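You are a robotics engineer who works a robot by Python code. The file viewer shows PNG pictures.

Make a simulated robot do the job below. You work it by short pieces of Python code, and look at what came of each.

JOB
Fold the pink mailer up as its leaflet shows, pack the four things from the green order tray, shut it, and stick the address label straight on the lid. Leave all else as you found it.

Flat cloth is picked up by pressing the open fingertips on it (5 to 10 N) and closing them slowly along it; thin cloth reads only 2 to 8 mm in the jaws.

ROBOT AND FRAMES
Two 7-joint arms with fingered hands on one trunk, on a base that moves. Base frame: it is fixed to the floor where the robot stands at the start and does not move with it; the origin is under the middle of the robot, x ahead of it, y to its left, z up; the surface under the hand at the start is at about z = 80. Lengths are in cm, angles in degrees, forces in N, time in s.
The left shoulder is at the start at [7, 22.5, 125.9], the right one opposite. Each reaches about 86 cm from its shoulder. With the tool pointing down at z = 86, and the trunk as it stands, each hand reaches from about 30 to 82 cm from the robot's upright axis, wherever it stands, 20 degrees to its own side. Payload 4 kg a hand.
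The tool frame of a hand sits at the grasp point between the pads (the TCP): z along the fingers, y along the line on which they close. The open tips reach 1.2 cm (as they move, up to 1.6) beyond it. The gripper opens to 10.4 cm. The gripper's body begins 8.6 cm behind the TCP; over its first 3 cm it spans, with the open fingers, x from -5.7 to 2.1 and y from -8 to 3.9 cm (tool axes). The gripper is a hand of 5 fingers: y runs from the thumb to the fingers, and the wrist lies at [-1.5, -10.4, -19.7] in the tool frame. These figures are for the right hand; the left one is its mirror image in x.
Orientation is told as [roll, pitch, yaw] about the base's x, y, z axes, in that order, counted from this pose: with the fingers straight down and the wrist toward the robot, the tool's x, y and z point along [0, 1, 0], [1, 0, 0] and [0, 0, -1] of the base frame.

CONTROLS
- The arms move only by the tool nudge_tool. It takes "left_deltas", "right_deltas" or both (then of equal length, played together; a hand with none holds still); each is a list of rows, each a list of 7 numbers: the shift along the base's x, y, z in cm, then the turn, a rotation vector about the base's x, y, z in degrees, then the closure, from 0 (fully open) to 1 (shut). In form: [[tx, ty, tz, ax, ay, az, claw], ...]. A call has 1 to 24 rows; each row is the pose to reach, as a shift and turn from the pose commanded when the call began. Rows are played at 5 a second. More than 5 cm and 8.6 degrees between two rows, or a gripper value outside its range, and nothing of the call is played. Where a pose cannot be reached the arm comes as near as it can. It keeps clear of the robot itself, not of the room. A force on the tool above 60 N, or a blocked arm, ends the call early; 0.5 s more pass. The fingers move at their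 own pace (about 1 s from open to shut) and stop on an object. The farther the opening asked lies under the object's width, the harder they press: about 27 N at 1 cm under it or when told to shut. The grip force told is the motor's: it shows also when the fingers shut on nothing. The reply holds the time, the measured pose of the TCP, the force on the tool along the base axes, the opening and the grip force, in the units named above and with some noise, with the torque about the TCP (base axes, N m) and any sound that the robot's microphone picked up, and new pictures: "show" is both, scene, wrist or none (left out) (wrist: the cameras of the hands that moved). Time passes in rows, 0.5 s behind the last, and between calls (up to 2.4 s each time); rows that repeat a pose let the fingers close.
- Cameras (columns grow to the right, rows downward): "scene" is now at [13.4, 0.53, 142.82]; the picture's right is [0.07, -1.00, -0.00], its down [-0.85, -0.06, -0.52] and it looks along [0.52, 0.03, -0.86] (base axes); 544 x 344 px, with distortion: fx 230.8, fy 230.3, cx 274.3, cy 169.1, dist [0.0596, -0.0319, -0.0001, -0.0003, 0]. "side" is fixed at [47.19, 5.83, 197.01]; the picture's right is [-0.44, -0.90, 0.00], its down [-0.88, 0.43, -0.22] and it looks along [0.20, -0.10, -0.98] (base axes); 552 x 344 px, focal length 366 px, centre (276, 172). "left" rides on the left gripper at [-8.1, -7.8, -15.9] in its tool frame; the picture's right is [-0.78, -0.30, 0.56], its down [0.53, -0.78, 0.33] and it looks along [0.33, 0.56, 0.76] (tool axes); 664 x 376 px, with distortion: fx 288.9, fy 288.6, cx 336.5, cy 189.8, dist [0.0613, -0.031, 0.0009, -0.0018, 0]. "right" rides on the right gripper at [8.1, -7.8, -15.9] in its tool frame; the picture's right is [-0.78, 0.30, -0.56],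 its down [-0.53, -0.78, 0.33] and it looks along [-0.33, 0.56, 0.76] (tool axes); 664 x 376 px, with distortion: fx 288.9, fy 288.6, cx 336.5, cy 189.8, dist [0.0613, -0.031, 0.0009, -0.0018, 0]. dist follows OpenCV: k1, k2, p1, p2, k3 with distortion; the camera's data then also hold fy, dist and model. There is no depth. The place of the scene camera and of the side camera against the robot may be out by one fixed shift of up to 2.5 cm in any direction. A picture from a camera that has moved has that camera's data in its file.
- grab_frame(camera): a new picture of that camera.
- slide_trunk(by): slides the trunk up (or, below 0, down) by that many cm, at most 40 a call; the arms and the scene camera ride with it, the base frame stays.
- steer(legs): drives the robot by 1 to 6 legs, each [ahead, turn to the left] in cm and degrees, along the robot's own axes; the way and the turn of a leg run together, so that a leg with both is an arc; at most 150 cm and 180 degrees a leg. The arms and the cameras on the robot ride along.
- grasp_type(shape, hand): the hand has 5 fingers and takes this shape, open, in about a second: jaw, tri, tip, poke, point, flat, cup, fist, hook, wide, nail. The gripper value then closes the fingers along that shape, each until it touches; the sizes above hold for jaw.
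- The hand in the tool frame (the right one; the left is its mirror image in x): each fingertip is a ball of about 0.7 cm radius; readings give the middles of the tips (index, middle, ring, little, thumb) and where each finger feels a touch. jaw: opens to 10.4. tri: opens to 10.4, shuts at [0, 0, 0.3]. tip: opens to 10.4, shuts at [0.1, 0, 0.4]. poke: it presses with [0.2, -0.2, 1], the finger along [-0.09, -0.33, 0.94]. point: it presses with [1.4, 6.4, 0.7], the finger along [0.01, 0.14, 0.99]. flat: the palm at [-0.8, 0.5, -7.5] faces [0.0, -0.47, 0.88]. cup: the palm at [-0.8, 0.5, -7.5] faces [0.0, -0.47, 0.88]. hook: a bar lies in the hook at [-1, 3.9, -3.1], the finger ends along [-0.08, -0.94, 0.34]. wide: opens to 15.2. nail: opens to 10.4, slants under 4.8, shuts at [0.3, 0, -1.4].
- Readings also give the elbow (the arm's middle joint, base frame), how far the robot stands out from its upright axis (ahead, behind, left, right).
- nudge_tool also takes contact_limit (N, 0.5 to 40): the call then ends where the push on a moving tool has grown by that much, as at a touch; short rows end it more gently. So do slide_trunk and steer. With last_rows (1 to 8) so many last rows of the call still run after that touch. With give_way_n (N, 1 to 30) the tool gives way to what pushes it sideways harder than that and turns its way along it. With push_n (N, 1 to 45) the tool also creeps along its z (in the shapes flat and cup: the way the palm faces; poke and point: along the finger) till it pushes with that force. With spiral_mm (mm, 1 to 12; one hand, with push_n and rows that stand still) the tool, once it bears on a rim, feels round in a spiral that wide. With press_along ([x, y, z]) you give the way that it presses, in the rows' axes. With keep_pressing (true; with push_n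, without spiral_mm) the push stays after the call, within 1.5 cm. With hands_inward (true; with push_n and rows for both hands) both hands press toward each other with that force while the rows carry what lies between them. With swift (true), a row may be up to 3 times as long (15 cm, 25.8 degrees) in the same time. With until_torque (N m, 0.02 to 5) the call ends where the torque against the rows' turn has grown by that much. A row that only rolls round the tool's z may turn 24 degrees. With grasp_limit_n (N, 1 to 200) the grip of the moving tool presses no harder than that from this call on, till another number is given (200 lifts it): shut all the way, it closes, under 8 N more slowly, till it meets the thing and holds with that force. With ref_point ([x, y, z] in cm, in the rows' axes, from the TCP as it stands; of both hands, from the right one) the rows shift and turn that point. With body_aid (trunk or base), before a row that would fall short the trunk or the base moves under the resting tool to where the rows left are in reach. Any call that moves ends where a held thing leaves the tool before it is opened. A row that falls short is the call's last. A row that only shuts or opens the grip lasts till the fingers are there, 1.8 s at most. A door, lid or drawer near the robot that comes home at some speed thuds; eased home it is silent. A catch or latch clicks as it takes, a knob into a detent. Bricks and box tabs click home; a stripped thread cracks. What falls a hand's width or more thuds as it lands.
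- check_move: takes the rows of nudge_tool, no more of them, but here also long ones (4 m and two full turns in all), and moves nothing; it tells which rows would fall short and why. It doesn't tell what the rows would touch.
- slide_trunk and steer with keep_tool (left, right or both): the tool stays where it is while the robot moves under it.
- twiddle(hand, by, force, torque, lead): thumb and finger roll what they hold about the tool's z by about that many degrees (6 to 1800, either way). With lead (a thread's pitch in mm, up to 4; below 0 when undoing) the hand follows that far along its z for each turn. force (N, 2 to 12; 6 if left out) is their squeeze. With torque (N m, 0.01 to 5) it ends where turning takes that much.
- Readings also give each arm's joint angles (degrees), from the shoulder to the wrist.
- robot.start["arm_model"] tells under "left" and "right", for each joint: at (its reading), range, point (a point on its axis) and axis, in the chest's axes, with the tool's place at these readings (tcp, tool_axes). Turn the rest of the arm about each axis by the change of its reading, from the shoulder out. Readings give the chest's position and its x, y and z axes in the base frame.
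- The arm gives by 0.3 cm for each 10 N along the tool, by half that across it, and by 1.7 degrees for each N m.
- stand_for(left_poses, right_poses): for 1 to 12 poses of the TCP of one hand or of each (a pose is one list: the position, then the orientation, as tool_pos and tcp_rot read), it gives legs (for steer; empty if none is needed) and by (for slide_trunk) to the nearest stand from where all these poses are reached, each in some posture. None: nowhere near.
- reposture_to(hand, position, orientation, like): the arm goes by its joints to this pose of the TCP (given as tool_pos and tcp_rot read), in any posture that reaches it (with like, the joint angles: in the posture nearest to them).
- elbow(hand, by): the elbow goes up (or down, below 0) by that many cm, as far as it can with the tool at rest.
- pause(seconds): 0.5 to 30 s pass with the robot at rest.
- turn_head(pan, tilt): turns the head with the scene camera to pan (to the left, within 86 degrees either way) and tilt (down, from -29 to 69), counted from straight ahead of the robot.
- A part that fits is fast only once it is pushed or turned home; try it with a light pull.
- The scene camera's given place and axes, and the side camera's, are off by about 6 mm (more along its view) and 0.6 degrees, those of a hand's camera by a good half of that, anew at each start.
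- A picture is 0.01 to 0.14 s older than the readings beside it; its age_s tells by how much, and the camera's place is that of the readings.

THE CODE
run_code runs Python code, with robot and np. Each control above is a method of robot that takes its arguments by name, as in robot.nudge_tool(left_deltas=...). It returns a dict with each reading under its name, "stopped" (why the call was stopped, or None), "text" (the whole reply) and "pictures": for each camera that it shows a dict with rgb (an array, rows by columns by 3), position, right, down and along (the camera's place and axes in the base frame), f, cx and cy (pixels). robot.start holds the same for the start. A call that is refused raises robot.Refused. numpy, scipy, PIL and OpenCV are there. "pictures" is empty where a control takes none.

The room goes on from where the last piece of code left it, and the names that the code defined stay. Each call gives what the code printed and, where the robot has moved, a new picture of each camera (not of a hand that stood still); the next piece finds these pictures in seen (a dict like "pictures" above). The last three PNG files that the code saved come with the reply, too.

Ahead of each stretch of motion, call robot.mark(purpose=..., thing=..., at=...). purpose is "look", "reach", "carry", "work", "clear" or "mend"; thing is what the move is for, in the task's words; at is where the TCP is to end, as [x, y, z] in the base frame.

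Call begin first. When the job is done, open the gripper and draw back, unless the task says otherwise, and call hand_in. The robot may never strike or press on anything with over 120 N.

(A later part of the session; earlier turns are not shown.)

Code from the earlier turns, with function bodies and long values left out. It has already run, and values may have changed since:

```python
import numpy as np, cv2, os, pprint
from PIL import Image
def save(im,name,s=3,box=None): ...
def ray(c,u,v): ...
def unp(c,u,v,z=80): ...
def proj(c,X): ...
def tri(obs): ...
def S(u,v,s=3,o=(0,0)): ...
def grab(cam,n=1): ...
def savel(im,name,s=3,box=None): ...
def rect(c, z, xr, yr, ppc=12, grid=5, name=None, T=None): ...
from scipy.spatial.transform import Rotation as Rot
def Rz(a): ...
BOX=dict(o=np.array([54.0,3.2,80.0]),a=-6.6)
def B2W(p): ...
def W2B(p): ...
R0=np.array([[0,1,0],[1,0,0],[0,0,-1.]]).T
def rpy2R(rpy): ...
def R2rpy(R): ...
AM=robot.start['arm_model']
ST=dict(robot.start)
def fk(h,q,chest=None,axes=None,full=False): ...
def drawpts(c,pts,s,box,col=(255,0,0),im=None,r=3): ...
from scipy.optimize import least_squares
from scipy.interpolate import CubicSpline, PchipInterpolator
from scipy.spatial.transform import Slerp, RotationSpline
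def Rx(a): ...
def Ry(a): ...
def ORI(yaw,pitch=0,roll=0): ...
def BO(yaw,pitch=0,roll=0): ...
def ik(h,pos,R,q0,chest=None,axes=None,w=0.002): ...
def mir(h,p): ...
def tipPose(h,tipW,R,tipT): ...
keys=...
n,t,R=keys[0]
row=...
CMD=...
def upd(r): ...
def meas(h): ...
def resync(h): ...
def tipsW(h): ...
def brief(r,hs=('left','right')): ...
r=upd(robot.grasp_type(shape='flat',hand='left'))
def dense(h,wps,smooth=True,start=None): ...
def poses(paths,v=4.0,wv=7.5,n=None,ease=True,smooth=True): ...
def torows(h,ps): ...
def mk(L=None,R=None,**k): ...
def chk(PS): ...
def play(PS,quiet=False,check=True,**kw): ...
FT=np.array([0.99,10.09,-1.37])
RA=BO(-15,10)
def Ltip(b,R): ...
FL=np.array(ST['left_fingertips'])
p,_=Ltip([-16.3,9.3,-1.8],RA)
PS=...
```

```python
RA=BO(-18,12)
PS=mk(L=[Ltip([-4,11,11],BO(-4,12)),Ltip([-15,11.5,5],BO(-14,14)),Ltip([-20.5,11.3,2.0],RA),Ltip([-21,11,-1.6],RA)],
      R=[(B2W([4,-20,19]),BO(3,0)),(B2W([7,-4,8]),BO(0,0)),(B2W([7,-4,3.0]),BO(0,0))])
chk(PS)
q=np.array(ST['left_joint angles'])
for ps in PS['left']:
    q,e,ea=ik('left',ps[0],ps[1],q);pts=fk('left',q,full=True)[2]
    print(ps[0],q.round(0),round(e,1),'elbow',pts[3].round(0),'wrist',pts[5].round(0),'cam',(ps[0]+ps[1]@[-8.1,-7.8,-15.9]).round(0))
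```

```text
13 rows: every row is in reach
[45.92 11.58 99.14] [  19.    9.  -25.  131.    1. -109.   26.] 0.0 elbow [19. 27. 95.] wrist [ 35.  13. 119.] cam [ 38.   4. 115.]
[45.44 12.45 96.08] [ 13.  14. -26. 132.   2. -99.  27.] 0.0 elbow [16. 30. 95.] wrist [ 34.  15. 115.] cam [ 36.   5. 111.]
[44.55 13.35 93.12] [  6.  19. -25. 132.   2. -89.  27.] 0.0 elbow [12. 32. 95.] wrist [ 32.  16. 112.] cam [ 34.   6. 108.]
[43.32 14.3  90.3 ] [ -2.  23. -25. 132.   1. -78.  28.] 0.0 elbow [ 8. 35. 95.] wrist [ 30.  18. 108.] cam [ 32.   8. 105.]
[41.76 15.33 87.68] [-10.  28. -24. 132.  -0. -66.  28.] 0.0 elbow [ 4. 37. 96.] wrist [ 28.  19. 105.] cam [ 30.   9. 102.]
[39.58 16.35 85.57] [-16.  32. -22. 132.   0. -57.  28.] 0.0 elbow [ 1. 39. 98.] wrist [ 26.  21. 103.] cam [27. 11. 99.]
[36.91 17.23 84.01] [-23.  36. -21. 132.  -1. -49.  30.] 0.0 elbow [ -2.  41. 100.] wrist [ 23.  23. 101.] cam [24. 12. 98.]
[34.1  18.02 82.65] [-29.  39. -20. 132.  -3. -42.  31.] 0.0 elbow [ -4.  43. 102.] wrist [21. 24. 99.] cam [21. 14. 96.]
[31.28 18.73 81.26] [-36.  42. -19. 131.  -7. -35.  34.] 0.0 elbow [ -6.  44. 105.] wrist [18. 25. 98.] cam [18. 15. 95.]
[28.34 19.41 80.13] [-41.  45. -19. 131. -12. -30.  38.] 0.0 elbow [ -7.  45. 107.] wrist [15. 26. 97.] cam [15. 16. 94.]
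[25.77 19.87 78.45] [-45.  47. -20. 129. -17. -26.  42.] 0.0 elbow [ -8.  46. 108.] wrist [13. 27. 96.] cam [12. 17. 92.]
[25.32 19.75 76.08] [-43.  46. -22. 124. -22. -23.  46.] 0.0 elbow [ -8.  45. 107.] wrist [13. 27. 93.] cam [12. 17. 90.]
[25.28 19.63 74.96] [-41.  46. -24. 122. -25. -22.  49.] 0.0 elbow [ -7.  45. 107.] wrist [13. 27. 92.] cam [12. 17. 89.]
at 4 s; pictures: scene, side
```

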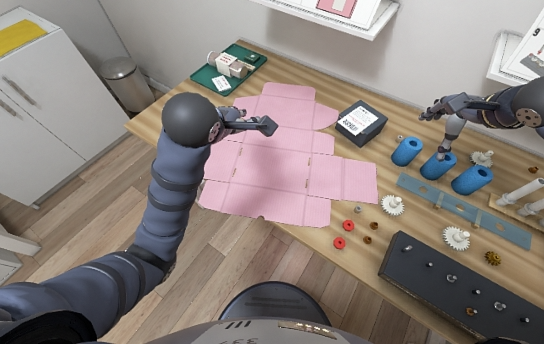

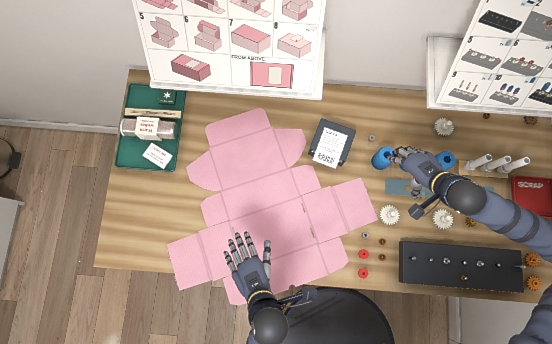

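```python
robot.mark(purpose="reach",thing="front wall and floor of the pink mailer",at=list(PS['left'][-1][0].round(1)))
r=play(PS)
robot.mark(purpose="work",thing="hold the pink mailer's floor down",at=list(B2W([7,-4,1.3]).round(1)))
PS=mk(R=[(B2W([7,-4,0.4]),)],v=0.5,ease=False)
r=play(PS,contact_limit=4);print(r['text'])
```

```text
13 rows: every row is in reach
 > left joints allow a turn about the tool's z of: [40.0, -50.0]
 > right joints allow a turn about the tool's z of: [70.0, -50.0]
left pos [25.47, 19.77, 75.16] B [-30.2  13.2  -4.8] rot [0.0, -12.1, -24.8] F [-0.9, -0.2, -0.4] w 0.0 g 0.1 q [-45, 39, -17, 122, -9, -20, 28]
right pos [60.53, -1.21, 83.1] B [ 7.  -3.6  3.1] rot [0.2, 0.2, -6.6] F [0.8, 0.2, -0.2] w 10.36 g 0.0 q [60, 13, -88, 76, -154, 70, -98]
6 rows: every row is in reach
STOPPED: stopped in row 6 (right hand): the force on the tool changed by as much as was asked; the commanded pose now lies on the row's line, as far along as the tool got
 > right joints allow a turn about the tool's z of: [70.0, -50.0]
 > stopped in row 6 (right hand): the force on the tool changed by as much as was asked; the commanded pose now lies on the row's line, as far along as the tool got
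right pos [60.49, -1.33, 81.5] B [ 7.  -3.8  1.5] rot [0.2, 0.1, -6.6] F [0.6, 0.3, -0.2] w 10.36 g 0.0 q [61, 13, -92, 73, -153, 66, -96]
time: 8.6
left_tool_pos: [25.5, 19.77, 75.15]
left_tcp_rot: [-0.1, -12.0, -24.7]
left_wrist_force: [-0.2, -0.5, -0.3]
left_moment: [0.0, 0.03, 0.0]
left_gripper_width: 0.0
left_grasp_force: 0.0
left_shape: flat
left_fingertips: [[-1.03, 9.28, -2.03], [1.14, 10.61, -1.94], [3.39, 9.84, -2.47], [5.37, 7.33, -3.33], [-4.08, 5.66, -4.77]]
left_joint angles: [-44.8, 38.6, -17.1, 122.3, -8.8, -20.4, 27.6]
left_elbow: [-10.16, 42.54, 105.77]
right_tool_pos: [60.49, -1.33, 81.5]
right_tcp_rot: [0.2, 0.1, -6.6]
right_wrist_force: [0.6, 0.3, -0.2]
right_moment: [-0.04, -0.04, 0.01]
right_gripper_width: 10.36
right_grasp_force: 0.0
right_shape: jaw
right_fingertips: [[0.63, 5.82, 0.32], [-1.06, 5.91, 0.36], [-2.82, 5.9, 0.11], [-4.33, 5.71, -1.91], [0.03, -5.88, 0.2]]
right_joint angles: [61.4, 12.7, -91.8, 73.3, -153.3, 66.4, -95.8]
right_elbow: [35.97, -27.65, 110.11]
right joints allow a turn about the tool's z of: [70.0, -50.0]
trunk travel left (down, up): [-75.3, 18.7]
robot x, y, heading: [-0.19, -0.03, 0.1]
stands out: [68.1, 27.0, 50.5, 34.5]
chest position: [-0.04, -0.1, 125.75]
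chest axes: [[1.0, 0.0, 0.0001], [0.0, 1.0, -0.0001], [-0.0001, 0.0001, 1.0]]
head pan, tilt: [3.1, 58.0]
stopped in row 6 (right hand): the force on the tool changed by as much as was asked; the commanded pose now lies on the row's line, as far along as the tool got
at 9 s; pictures: scene, right, left, side
```

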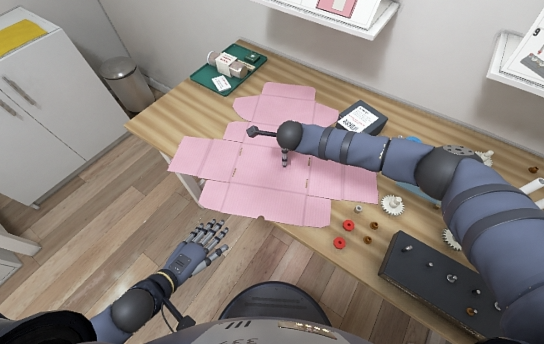

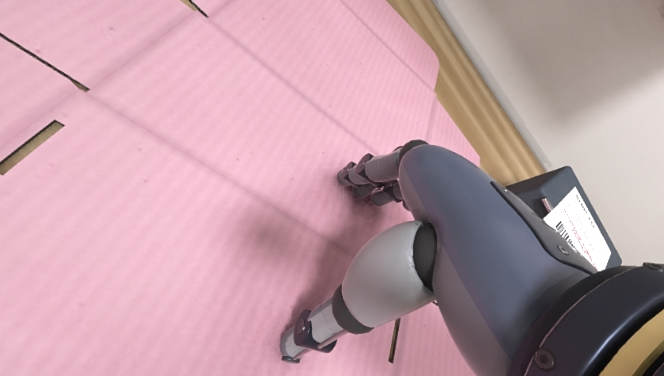

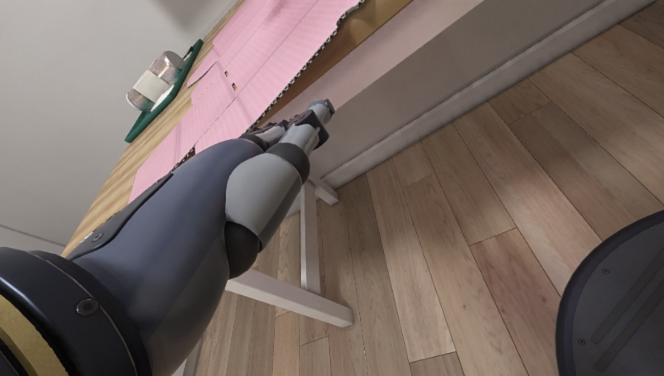

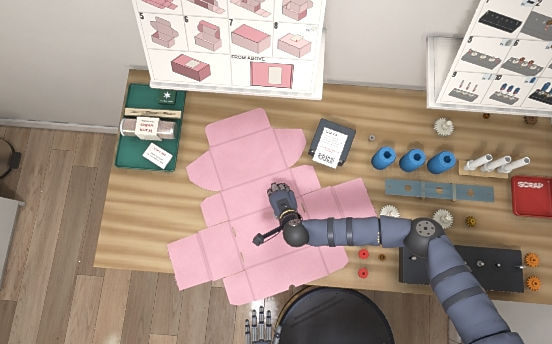

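```python
def still(h,n=3,c=None): return [[0,0,0,0,0,0,CMD[h][2] if c is None else c]]*n
r=upd(robot.nudge_tool(right_deltas=still('right',4),push_n=7,keep_pressing=True));resync('right');brief(r,['right'])
resync('left')
FT=np.array([1.14,10.61,-1.94])
def fw(th,r=8.0,v=9.0,off=1.0):
    t=np.radians(th);return np.array([-7.9,v,0.15])+r*np.array([-np.cos(t),0,np.sin(t)])+off*np.array([-np.sin(t),0,-np.cos(t)])
w=[Ltip([-17.5,9.8,-1.7],RA),Ltip([-16.2,9.3,-1.3],RA)]
for th in (15,30,45,60,75,90,105,116):
    w.append(Ltip(fw(th,v=9.2-1.5*th/116),BO(-18+10*th/116,12)))
PS=mk(L=w,v=1.6)
robot.mark(purpose="work",thing="fold the pink mailer's front wall up",at=list(PS['left'][-1][0].round(1)))
r=play(PS)
print(W2B(tipsW('left')))
```

```text
> left_mean force: [0.0, 0.06, -0.3]
 > right_mean force: [-1.07, 0.04, 4.05]
 > right_still pressing with: 7
 > right_touch: [-, [-0.99, 6.14, 1.11], -, -, -]
 > right joints allow a turn about the tool's z of: [60.0, -50.0]
right pos [60.57, -1.35, 81.39] B [ 7.  -3.8  1.4] rot [0.2, -0.4, -6.7] F [-1.3, -0.3, 6.4] w 10.31 g 0.1 q [61, 12, -92, 73, -154, 66, -95]
16 rows: every row is in reach
 > left_touch: [-, [1.04, 11.69, -2.21], -, -, -]
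 > right_still pressing with: 7
 > right_touch: [-, [-0.98, 6.32, 1.09], -, -, [0.0, -6.1, 0.72]]
 > left joints allow a turn about the tool's z of: [290.0, -40.0]
left pos [39.66, 12.91, 83.64] B [-15.4   8.    3.6] rot [-0.2, -11.8, -14.4] F [-3.0, 1.7, -1.7] w 0.0 g 0.0 q [-15, 24, -26, 127, -4, -57, 24]
[[ -6.91   5.81   7.53]
 [ -5.12   7.64   8.03]
 [ -5.92   9.98   8.07]
 [ -8.15  12.5    8.45]
 [-11.39   3.35   9.48]]
at 13 s; pictures: scene, right, left, side
```

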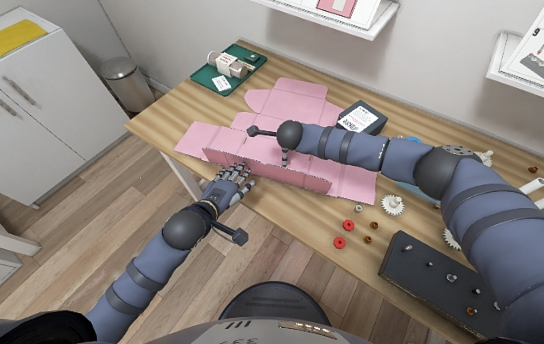

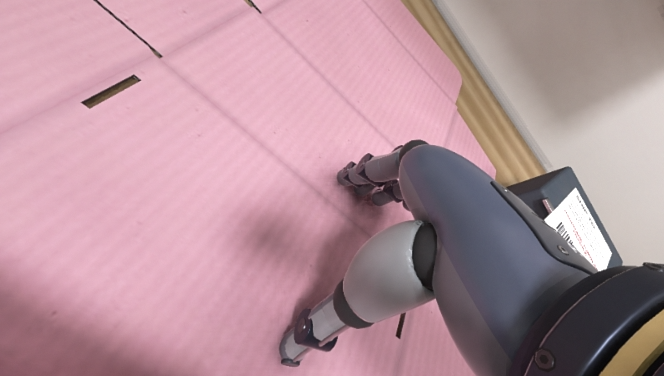

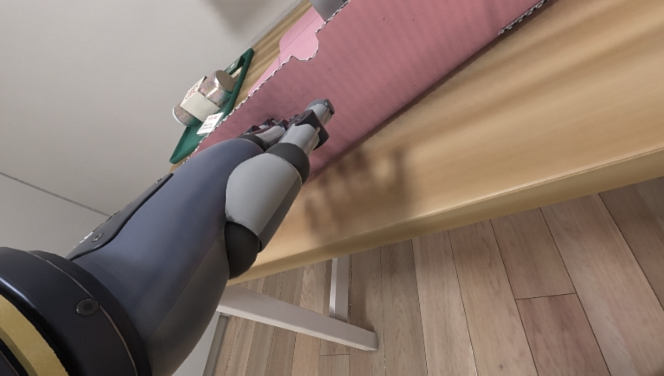

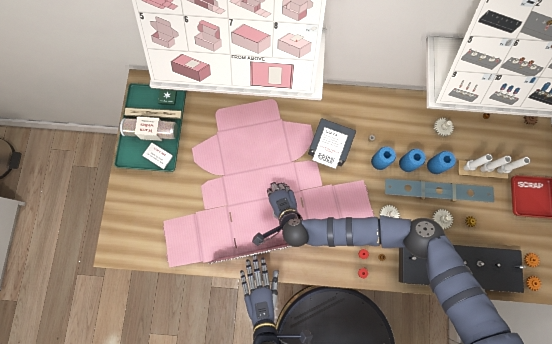

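```python
ANG=dict(front=0,back=0,lid=0,tuck=0,eFL=0,eFR=0,eBL=0,eBR=0,wL=0,wR=0,sL=0,sR=0,tL=0,tR=0,iL=0,iR=0)
DIM=dict(U=7.9,V=12.25,VE=12.0,H=9.95,E=7.45,LID=15.25,LV=11.15,T=8.05,W=9.0,S=10.1,ST=0.65,I=9.9)
def hinge(T,p,ax,a):
    M=np.eye(4);R=Rot.from_rotvec(np.array(ax,float)*np.radians(a)).as_matrix();M[:3,:3]=R;M[:3,3]=np.array(p)-R@np.array(p);return T@M
def panels(A=None,box=None):
    A={**ANG,**(A or {})};D=DIM;U,V,VE,H,E=D['U'],D['V'],D['VE'],D['H'],D['E'];z=0.1
    box=box or BOX
    T0=np.eye(4);T0[:3,:3]=Rz(box['a'])@Rx(box.get('roll',0))@Ry(box.get('pit',0));T0[:3,3]=box['o']
    out={}
    def add(n,T,pts): out[n]=np.array([[a,b,z] for a,b in pts])@T[:3,:3].T+T[:3,3]
    add('floor',T0,[(-U,-V),(-U,V),(U,V),(U,-V)])
    for s,n in((1,'L'),(-1,'R')):
        for k,uu in (('f',-4.15),('b',4.15)): add('slot'+n+k,T0,[(uu-1.6,s*11.4),(uu-1.6,s*11.85),(uu+1.6,s*11.85),(uu+1.6,s*11.4)])
    Tf=hinge(T0,[-U,0,z],[0,1,0],A['front']);add('front',Tf,[(-U,-VE),(-U,VE),(-U-H,VE),(-U-H,-VE)])
    Tb=hinge(T0,[U,0,z],[0,-1,0],A['back']);add('back',Tb,[(U,-VE),(U,VE),(U+H,VE),(U+H,-VE)])
    u1=U+H;u2=u1+D['LID'];LV=D['LV']
    Tl=hinge(Tb,[u1,0,z],[0,-1,0],A['lid']);add('lid',Tl,[(u1,-LV),(u1,LV),(u2,LV),(u2,-LV)])
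    Tt=hinge(Tl,[u2,0,z],[0,-1,0],A['tuck']);u3=u2+D['T'];add('tuck',Tt,[(u2,-10.6),(u2,10.6),(u3-1.5,10.6),(u3-.4,10.1),(u3,9),(u3,-9),(u3-.4,-10.1),(u3-1.5,-10.6)])
    for s,n in((1,'L'),(-1,'R')):
        for T,sg,k in((Tf,-1,'eF'),(Tb,1,'eB')):
            Te=hinge(T,[0,s*VE,z],[s,0,0],A[k+n]);add(k+n,Te,[(sg*(U+.2),s*VE),(sg*(U+.2),s*(VE+E)),(sg*(U+H-1.7),s*(VE+E)),(sg*(U+H-.45),s*(VE+E-2.4)),(sg*(U+H-.15),s*VE)])
        Tw=hinge(Tl,[0,s*LV,z],[s,0,0],A['w'+n]);add('w'+n,Tw,[(u1+.2,s*LV),(u1+.8,s*(LV+2.7)),(u1+3,s*(LV+6)),(u1+6.7,s*(LV+9)),(u1+11.4,s*(LV+9)),(u2-.7,s*LV)])
        Ts=hinge(T0,[0,s*V,z],[s,0,0],A['s'+n]);v1=V+D['S'];add('s'+n,Ts,[(-8,s*V),(-8,s*v1),(8,s*v1),(8,s*V)])
        Tp=hinge(Ts,[0,s*v1,z],[s,0,0],A['t'+n]);v2=v1+D['ST'];add('t'+n,Tp,[(-7.6,s*v1),(-7.6,s*v2),(7.6,s*v2),(7.6,s*v1)])
        Ti=hinge(Tp,[0,s*v2,z],[s,0,0],A['i'+n]);v3=v2+D['I'];add('i'+n,Ti,[(-7.6,s*v2),(-7.3,s*v3),(7.3,s*v3),(7.6,s*v2)])
    return out
def overlay(c,name=None,s=3,box=None,A=None,bx=None,only=None,pts=None):
    H_,W_=c['rgb'].shape[:2];x0,y0,x1,y1=box or (0,0,W_,H_)
    im=cv2.resize(c['rgb'][y0:y1,x0:x1],None,fx=s,fy=s,interpolation=cv2.INTER_CUBIC)
    for n,Pn in panels(A,bx).items():
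        if only is not None and not any(n.startswith(o) for o in only): continue
        for a,b in zip(Pn,np.roll(Pn,-1,0)):
            L=np.linspace(a,b,12);Q=(L-c['position']);dz=Q@c['along']
            ok=(dz>1)&(np.linalg.norm(Q,axis=1)<dz*1.85)
            if ok.sum()<2: continue
            uv=((proj(c,L[ok])-[x0,y0]+.5)*s-.5)
            cv2.polylines(im,[(uv*8).astype(np.int32)],False,(0,90,255),1,cv2.LINE_AA,3)
    if pts is not None: drawpts(c,pts,s,(x0,y0,x1,y1),im=im)
    if name: Image.fromarray(im).save(name)
    return im
rect(seen['side'],80.3,(35,105),(-40,45),17,name='a.png');
rect(seen['right'],80.3,(45,105),(-40,30),17,name='b.png');
```

```text
at 13 s; pictures: a.png, b.png
```

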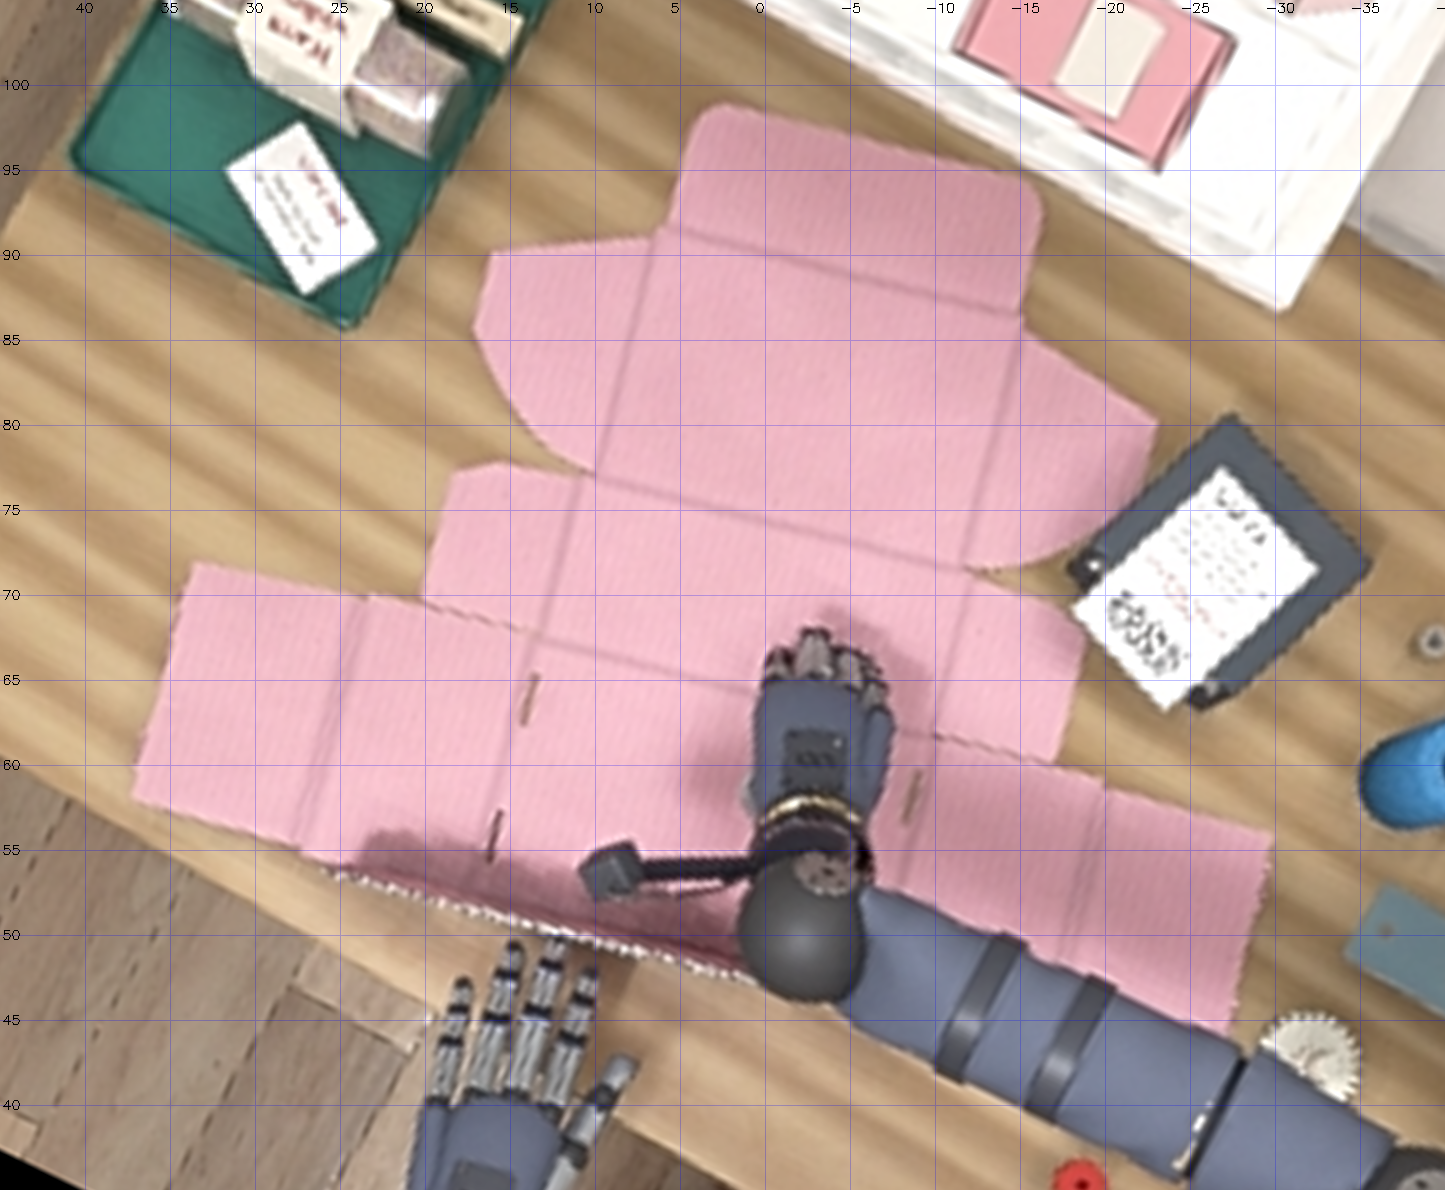

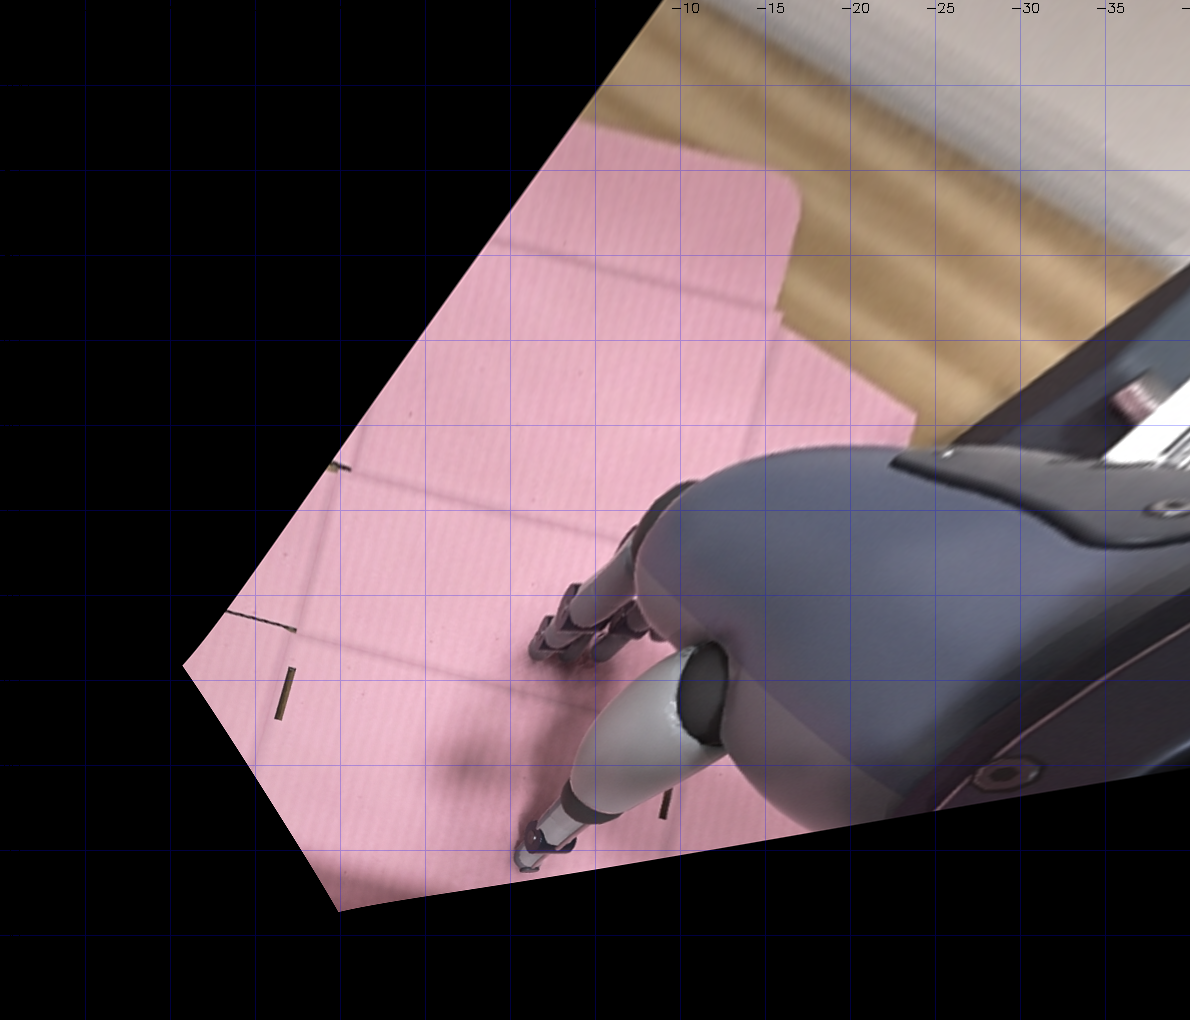

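```python
BOX.update(o=np.array([57.35,2.95,80.05]),a=-14.0)
def cor(c,name):
    c=dict(c);d={'side':[.45,-.7,0],'scene':[.4,-.2,0],'left':[0,0,0],'right':[0,0,0]}[name]
    c['position']=c['position']+d;return c
def views(A=None,names=('side','scene','left'),src=None):
    src=src or seen
    for n,f in zip(names,'abc'):
        overlay(cor(src[n],n),f+'.png',s={'side':5,'scene':5}.get(n,2),box={'side':(120,70,420,320),'scene':(120,30,420,270)}.get(n),A=A)
views(dict(front=85))
print(ST['left_wrist_force'],ST['right_wrist_force'],ST['right_moment'])
```

```text
[-3.0, 1.7, -1.7] [2.3, 0.0, 6.3] [0.0, -0.01, -0.02]
at 13 s; pictures: a.png, b.png, c.png
```

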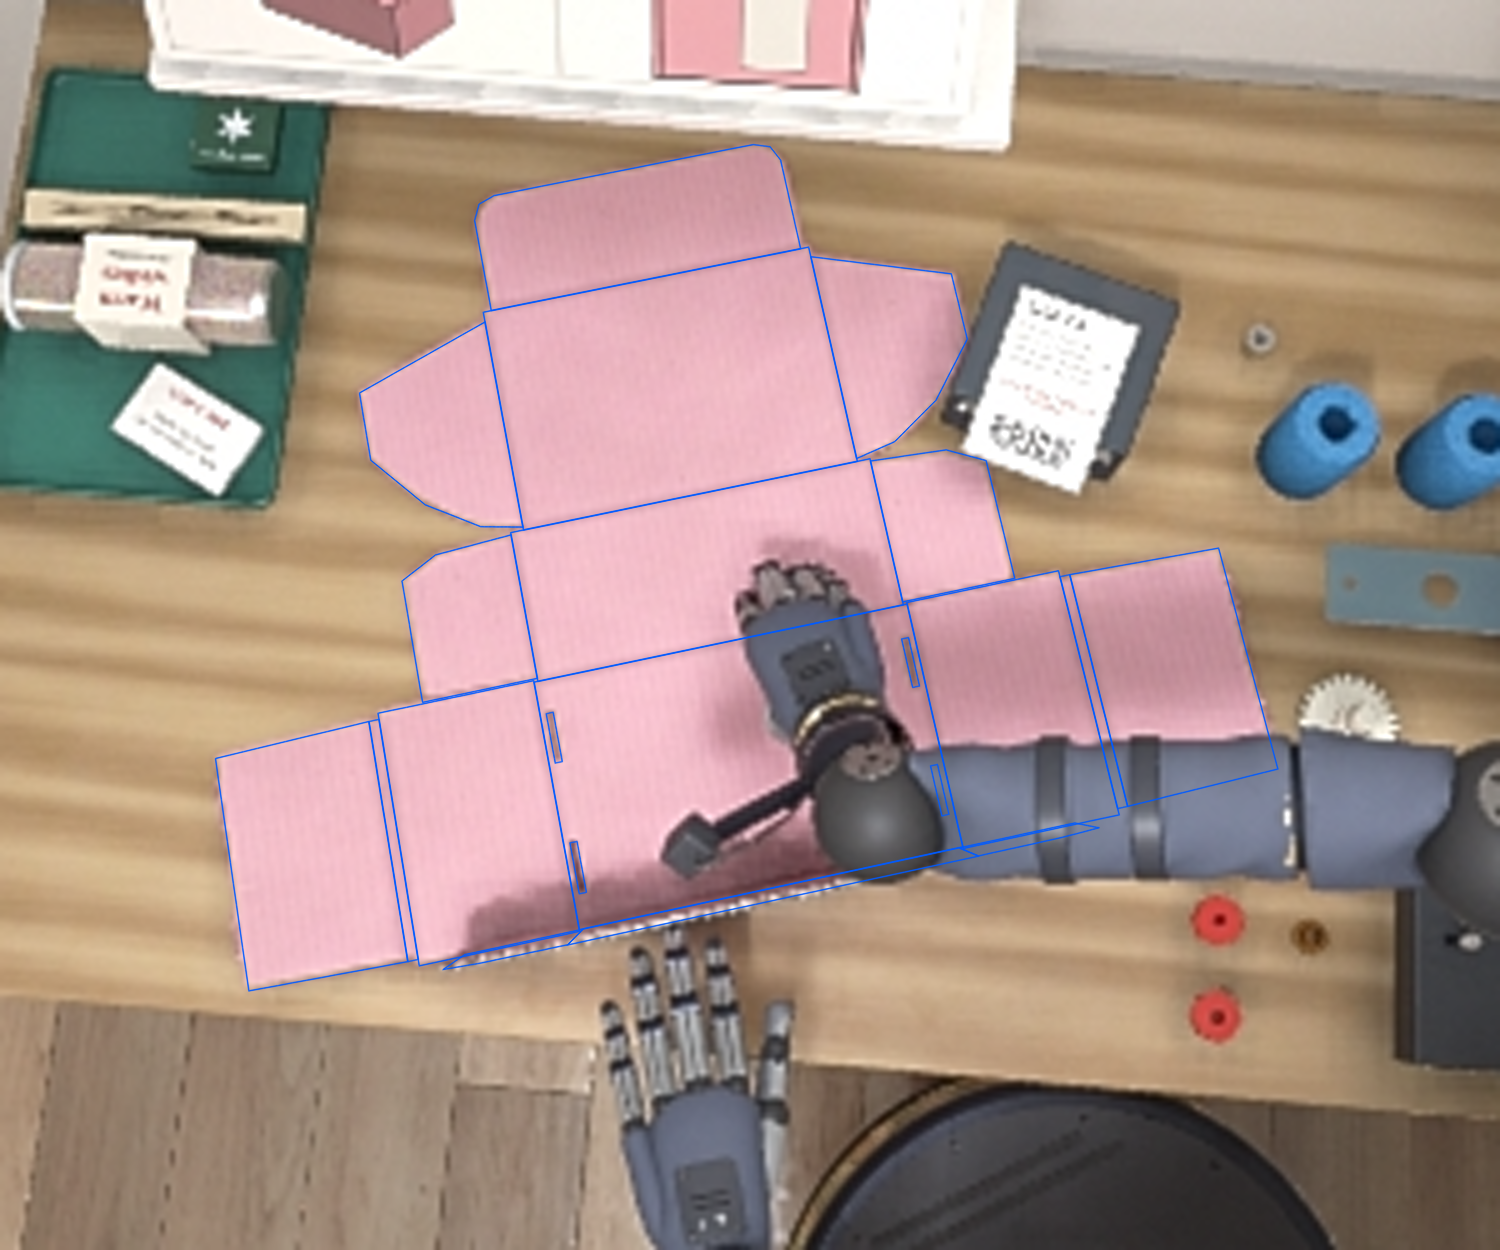

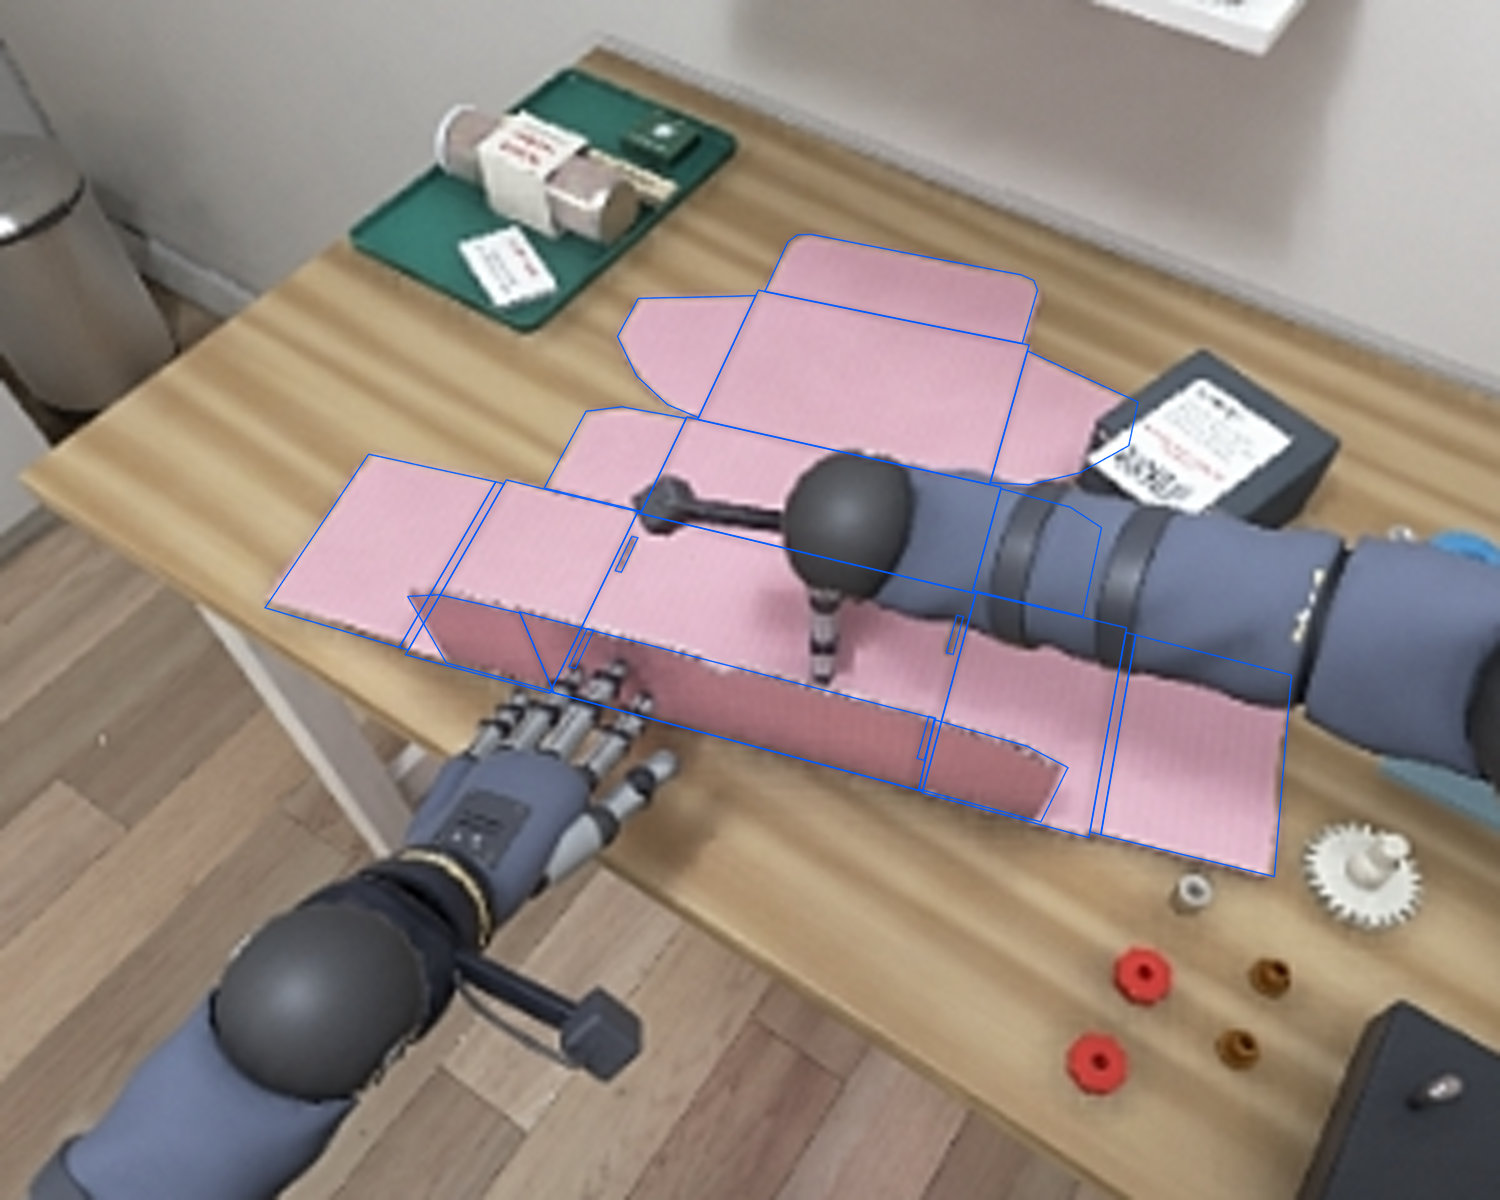

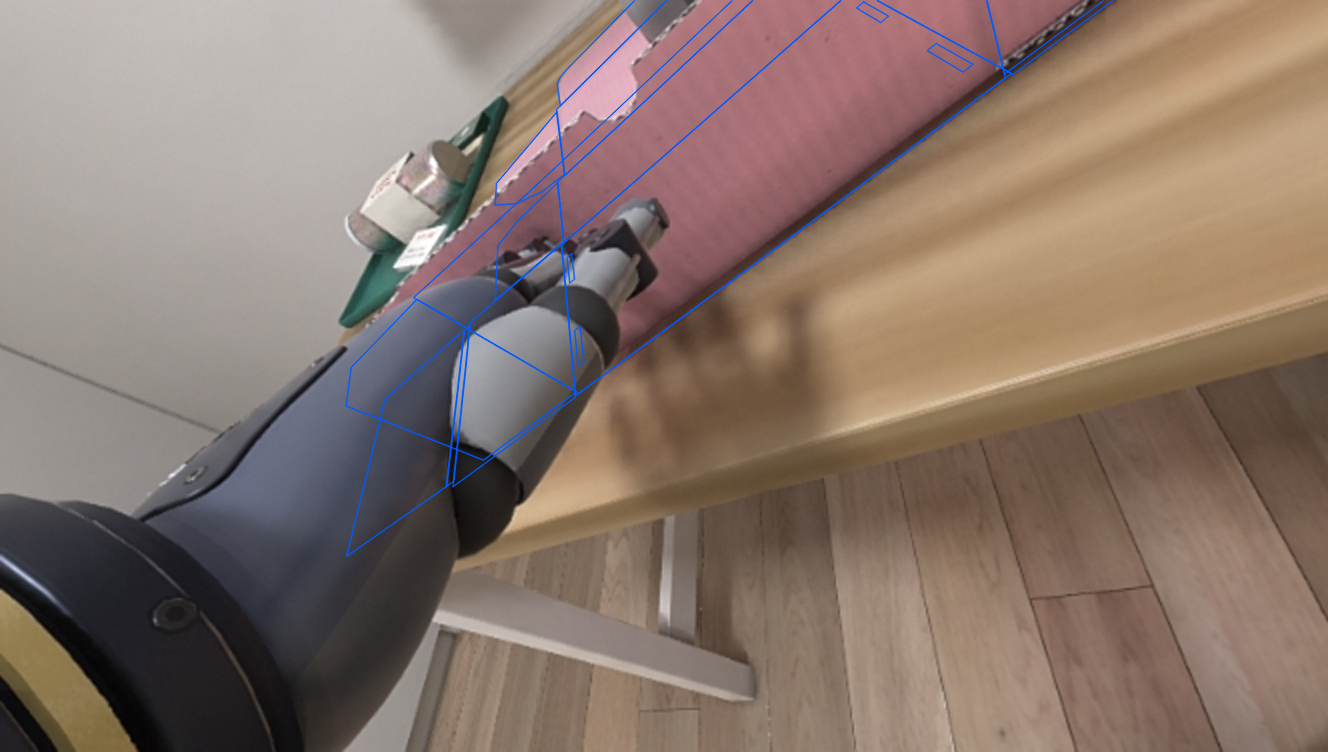

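```python
robot.mark(purpose="work",thing="hold the pink mailer's floor down",at=list(np.round(ST['right_tool_pos'],1)))
r=upd(robot.nudge_tool(right_deltas=[[0,0,0,0,-0.5,0,0]]+[[0,0,0,0,-1.0,0,0]]*3,push_n=20,keep_pressing=True));resync('right');brief(r,['right'])
print(W2B(tipsW('left')))
w=[Ltip(fw(th,v=8.5),BO(-2,12)) for th in (98,110,121)]
PS=mk(L=w,v=1.2)
robot.mark(purpose="work",thing="fold the pink mailer's front wall up",at=list(PS['left'][-1][0].round(1)))
r=play(PS);print(ST['right_wrist_force'])
views(dict(front=121),src={k:grab(k) for k in('side','scene','left')})
```

```text
> left_mean force: [-2.01, 0.59, -1.25]
 > left_touch: [-, [1.13, 11.36, -1.9], -, -, -]
 > right_mean force: [0.2, -0.47, 17.15]
 > right_still pressing with: 20
 > right_touch: [-, [-1.0, 6.25, 1.08], -, -, [-0.11, -6.07, 0.55]]
 > right joints allow a turn about the tool's z of: [60.0, -50.0]
right pos [60.76, -1.39, 81.26] B [ 4.4 -3.4  1.2] rot [0.4, -2.2, -6.6] F [-1.2, 0.0, 17.9] w 10.26 g 0.1 q [61, 12, -93, 73, -156, 66, -94]
[[-10.82   3.98   7.62]
 [ -9.7    6.11   7.6 ]
 [-10.44   8.42   8.  ]
 [-13.02  10.59   8.45]
 [-15.14   1.08   9.47]]
7 rows: every row is in reach
 > left_touch: [-, [1.38, 11.49, -1.95], -, -, -]
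 > right_still pressing with: 20
 > right_touch: [-, [-1.09, 6.33, 1.07], -, -, [0.24, -6.41, 0.67]]
 > left joints allow a turn about the tool's z of: [280.0, -50.0]
left pos [44.85, 13.89, 83.73] B [-14.8   7.6   3.7] rot [0.1, -12.4, -16.3] F [-1.5, -0.2, 1.7] w 0.0 g 0.1 q [-6, 25, -25, 120, 5, -56, 21]
[-1.7, -1.1, 20.2]
at 17 s; pictures: scene, right, left, side, a.png, b.png, c.png
```

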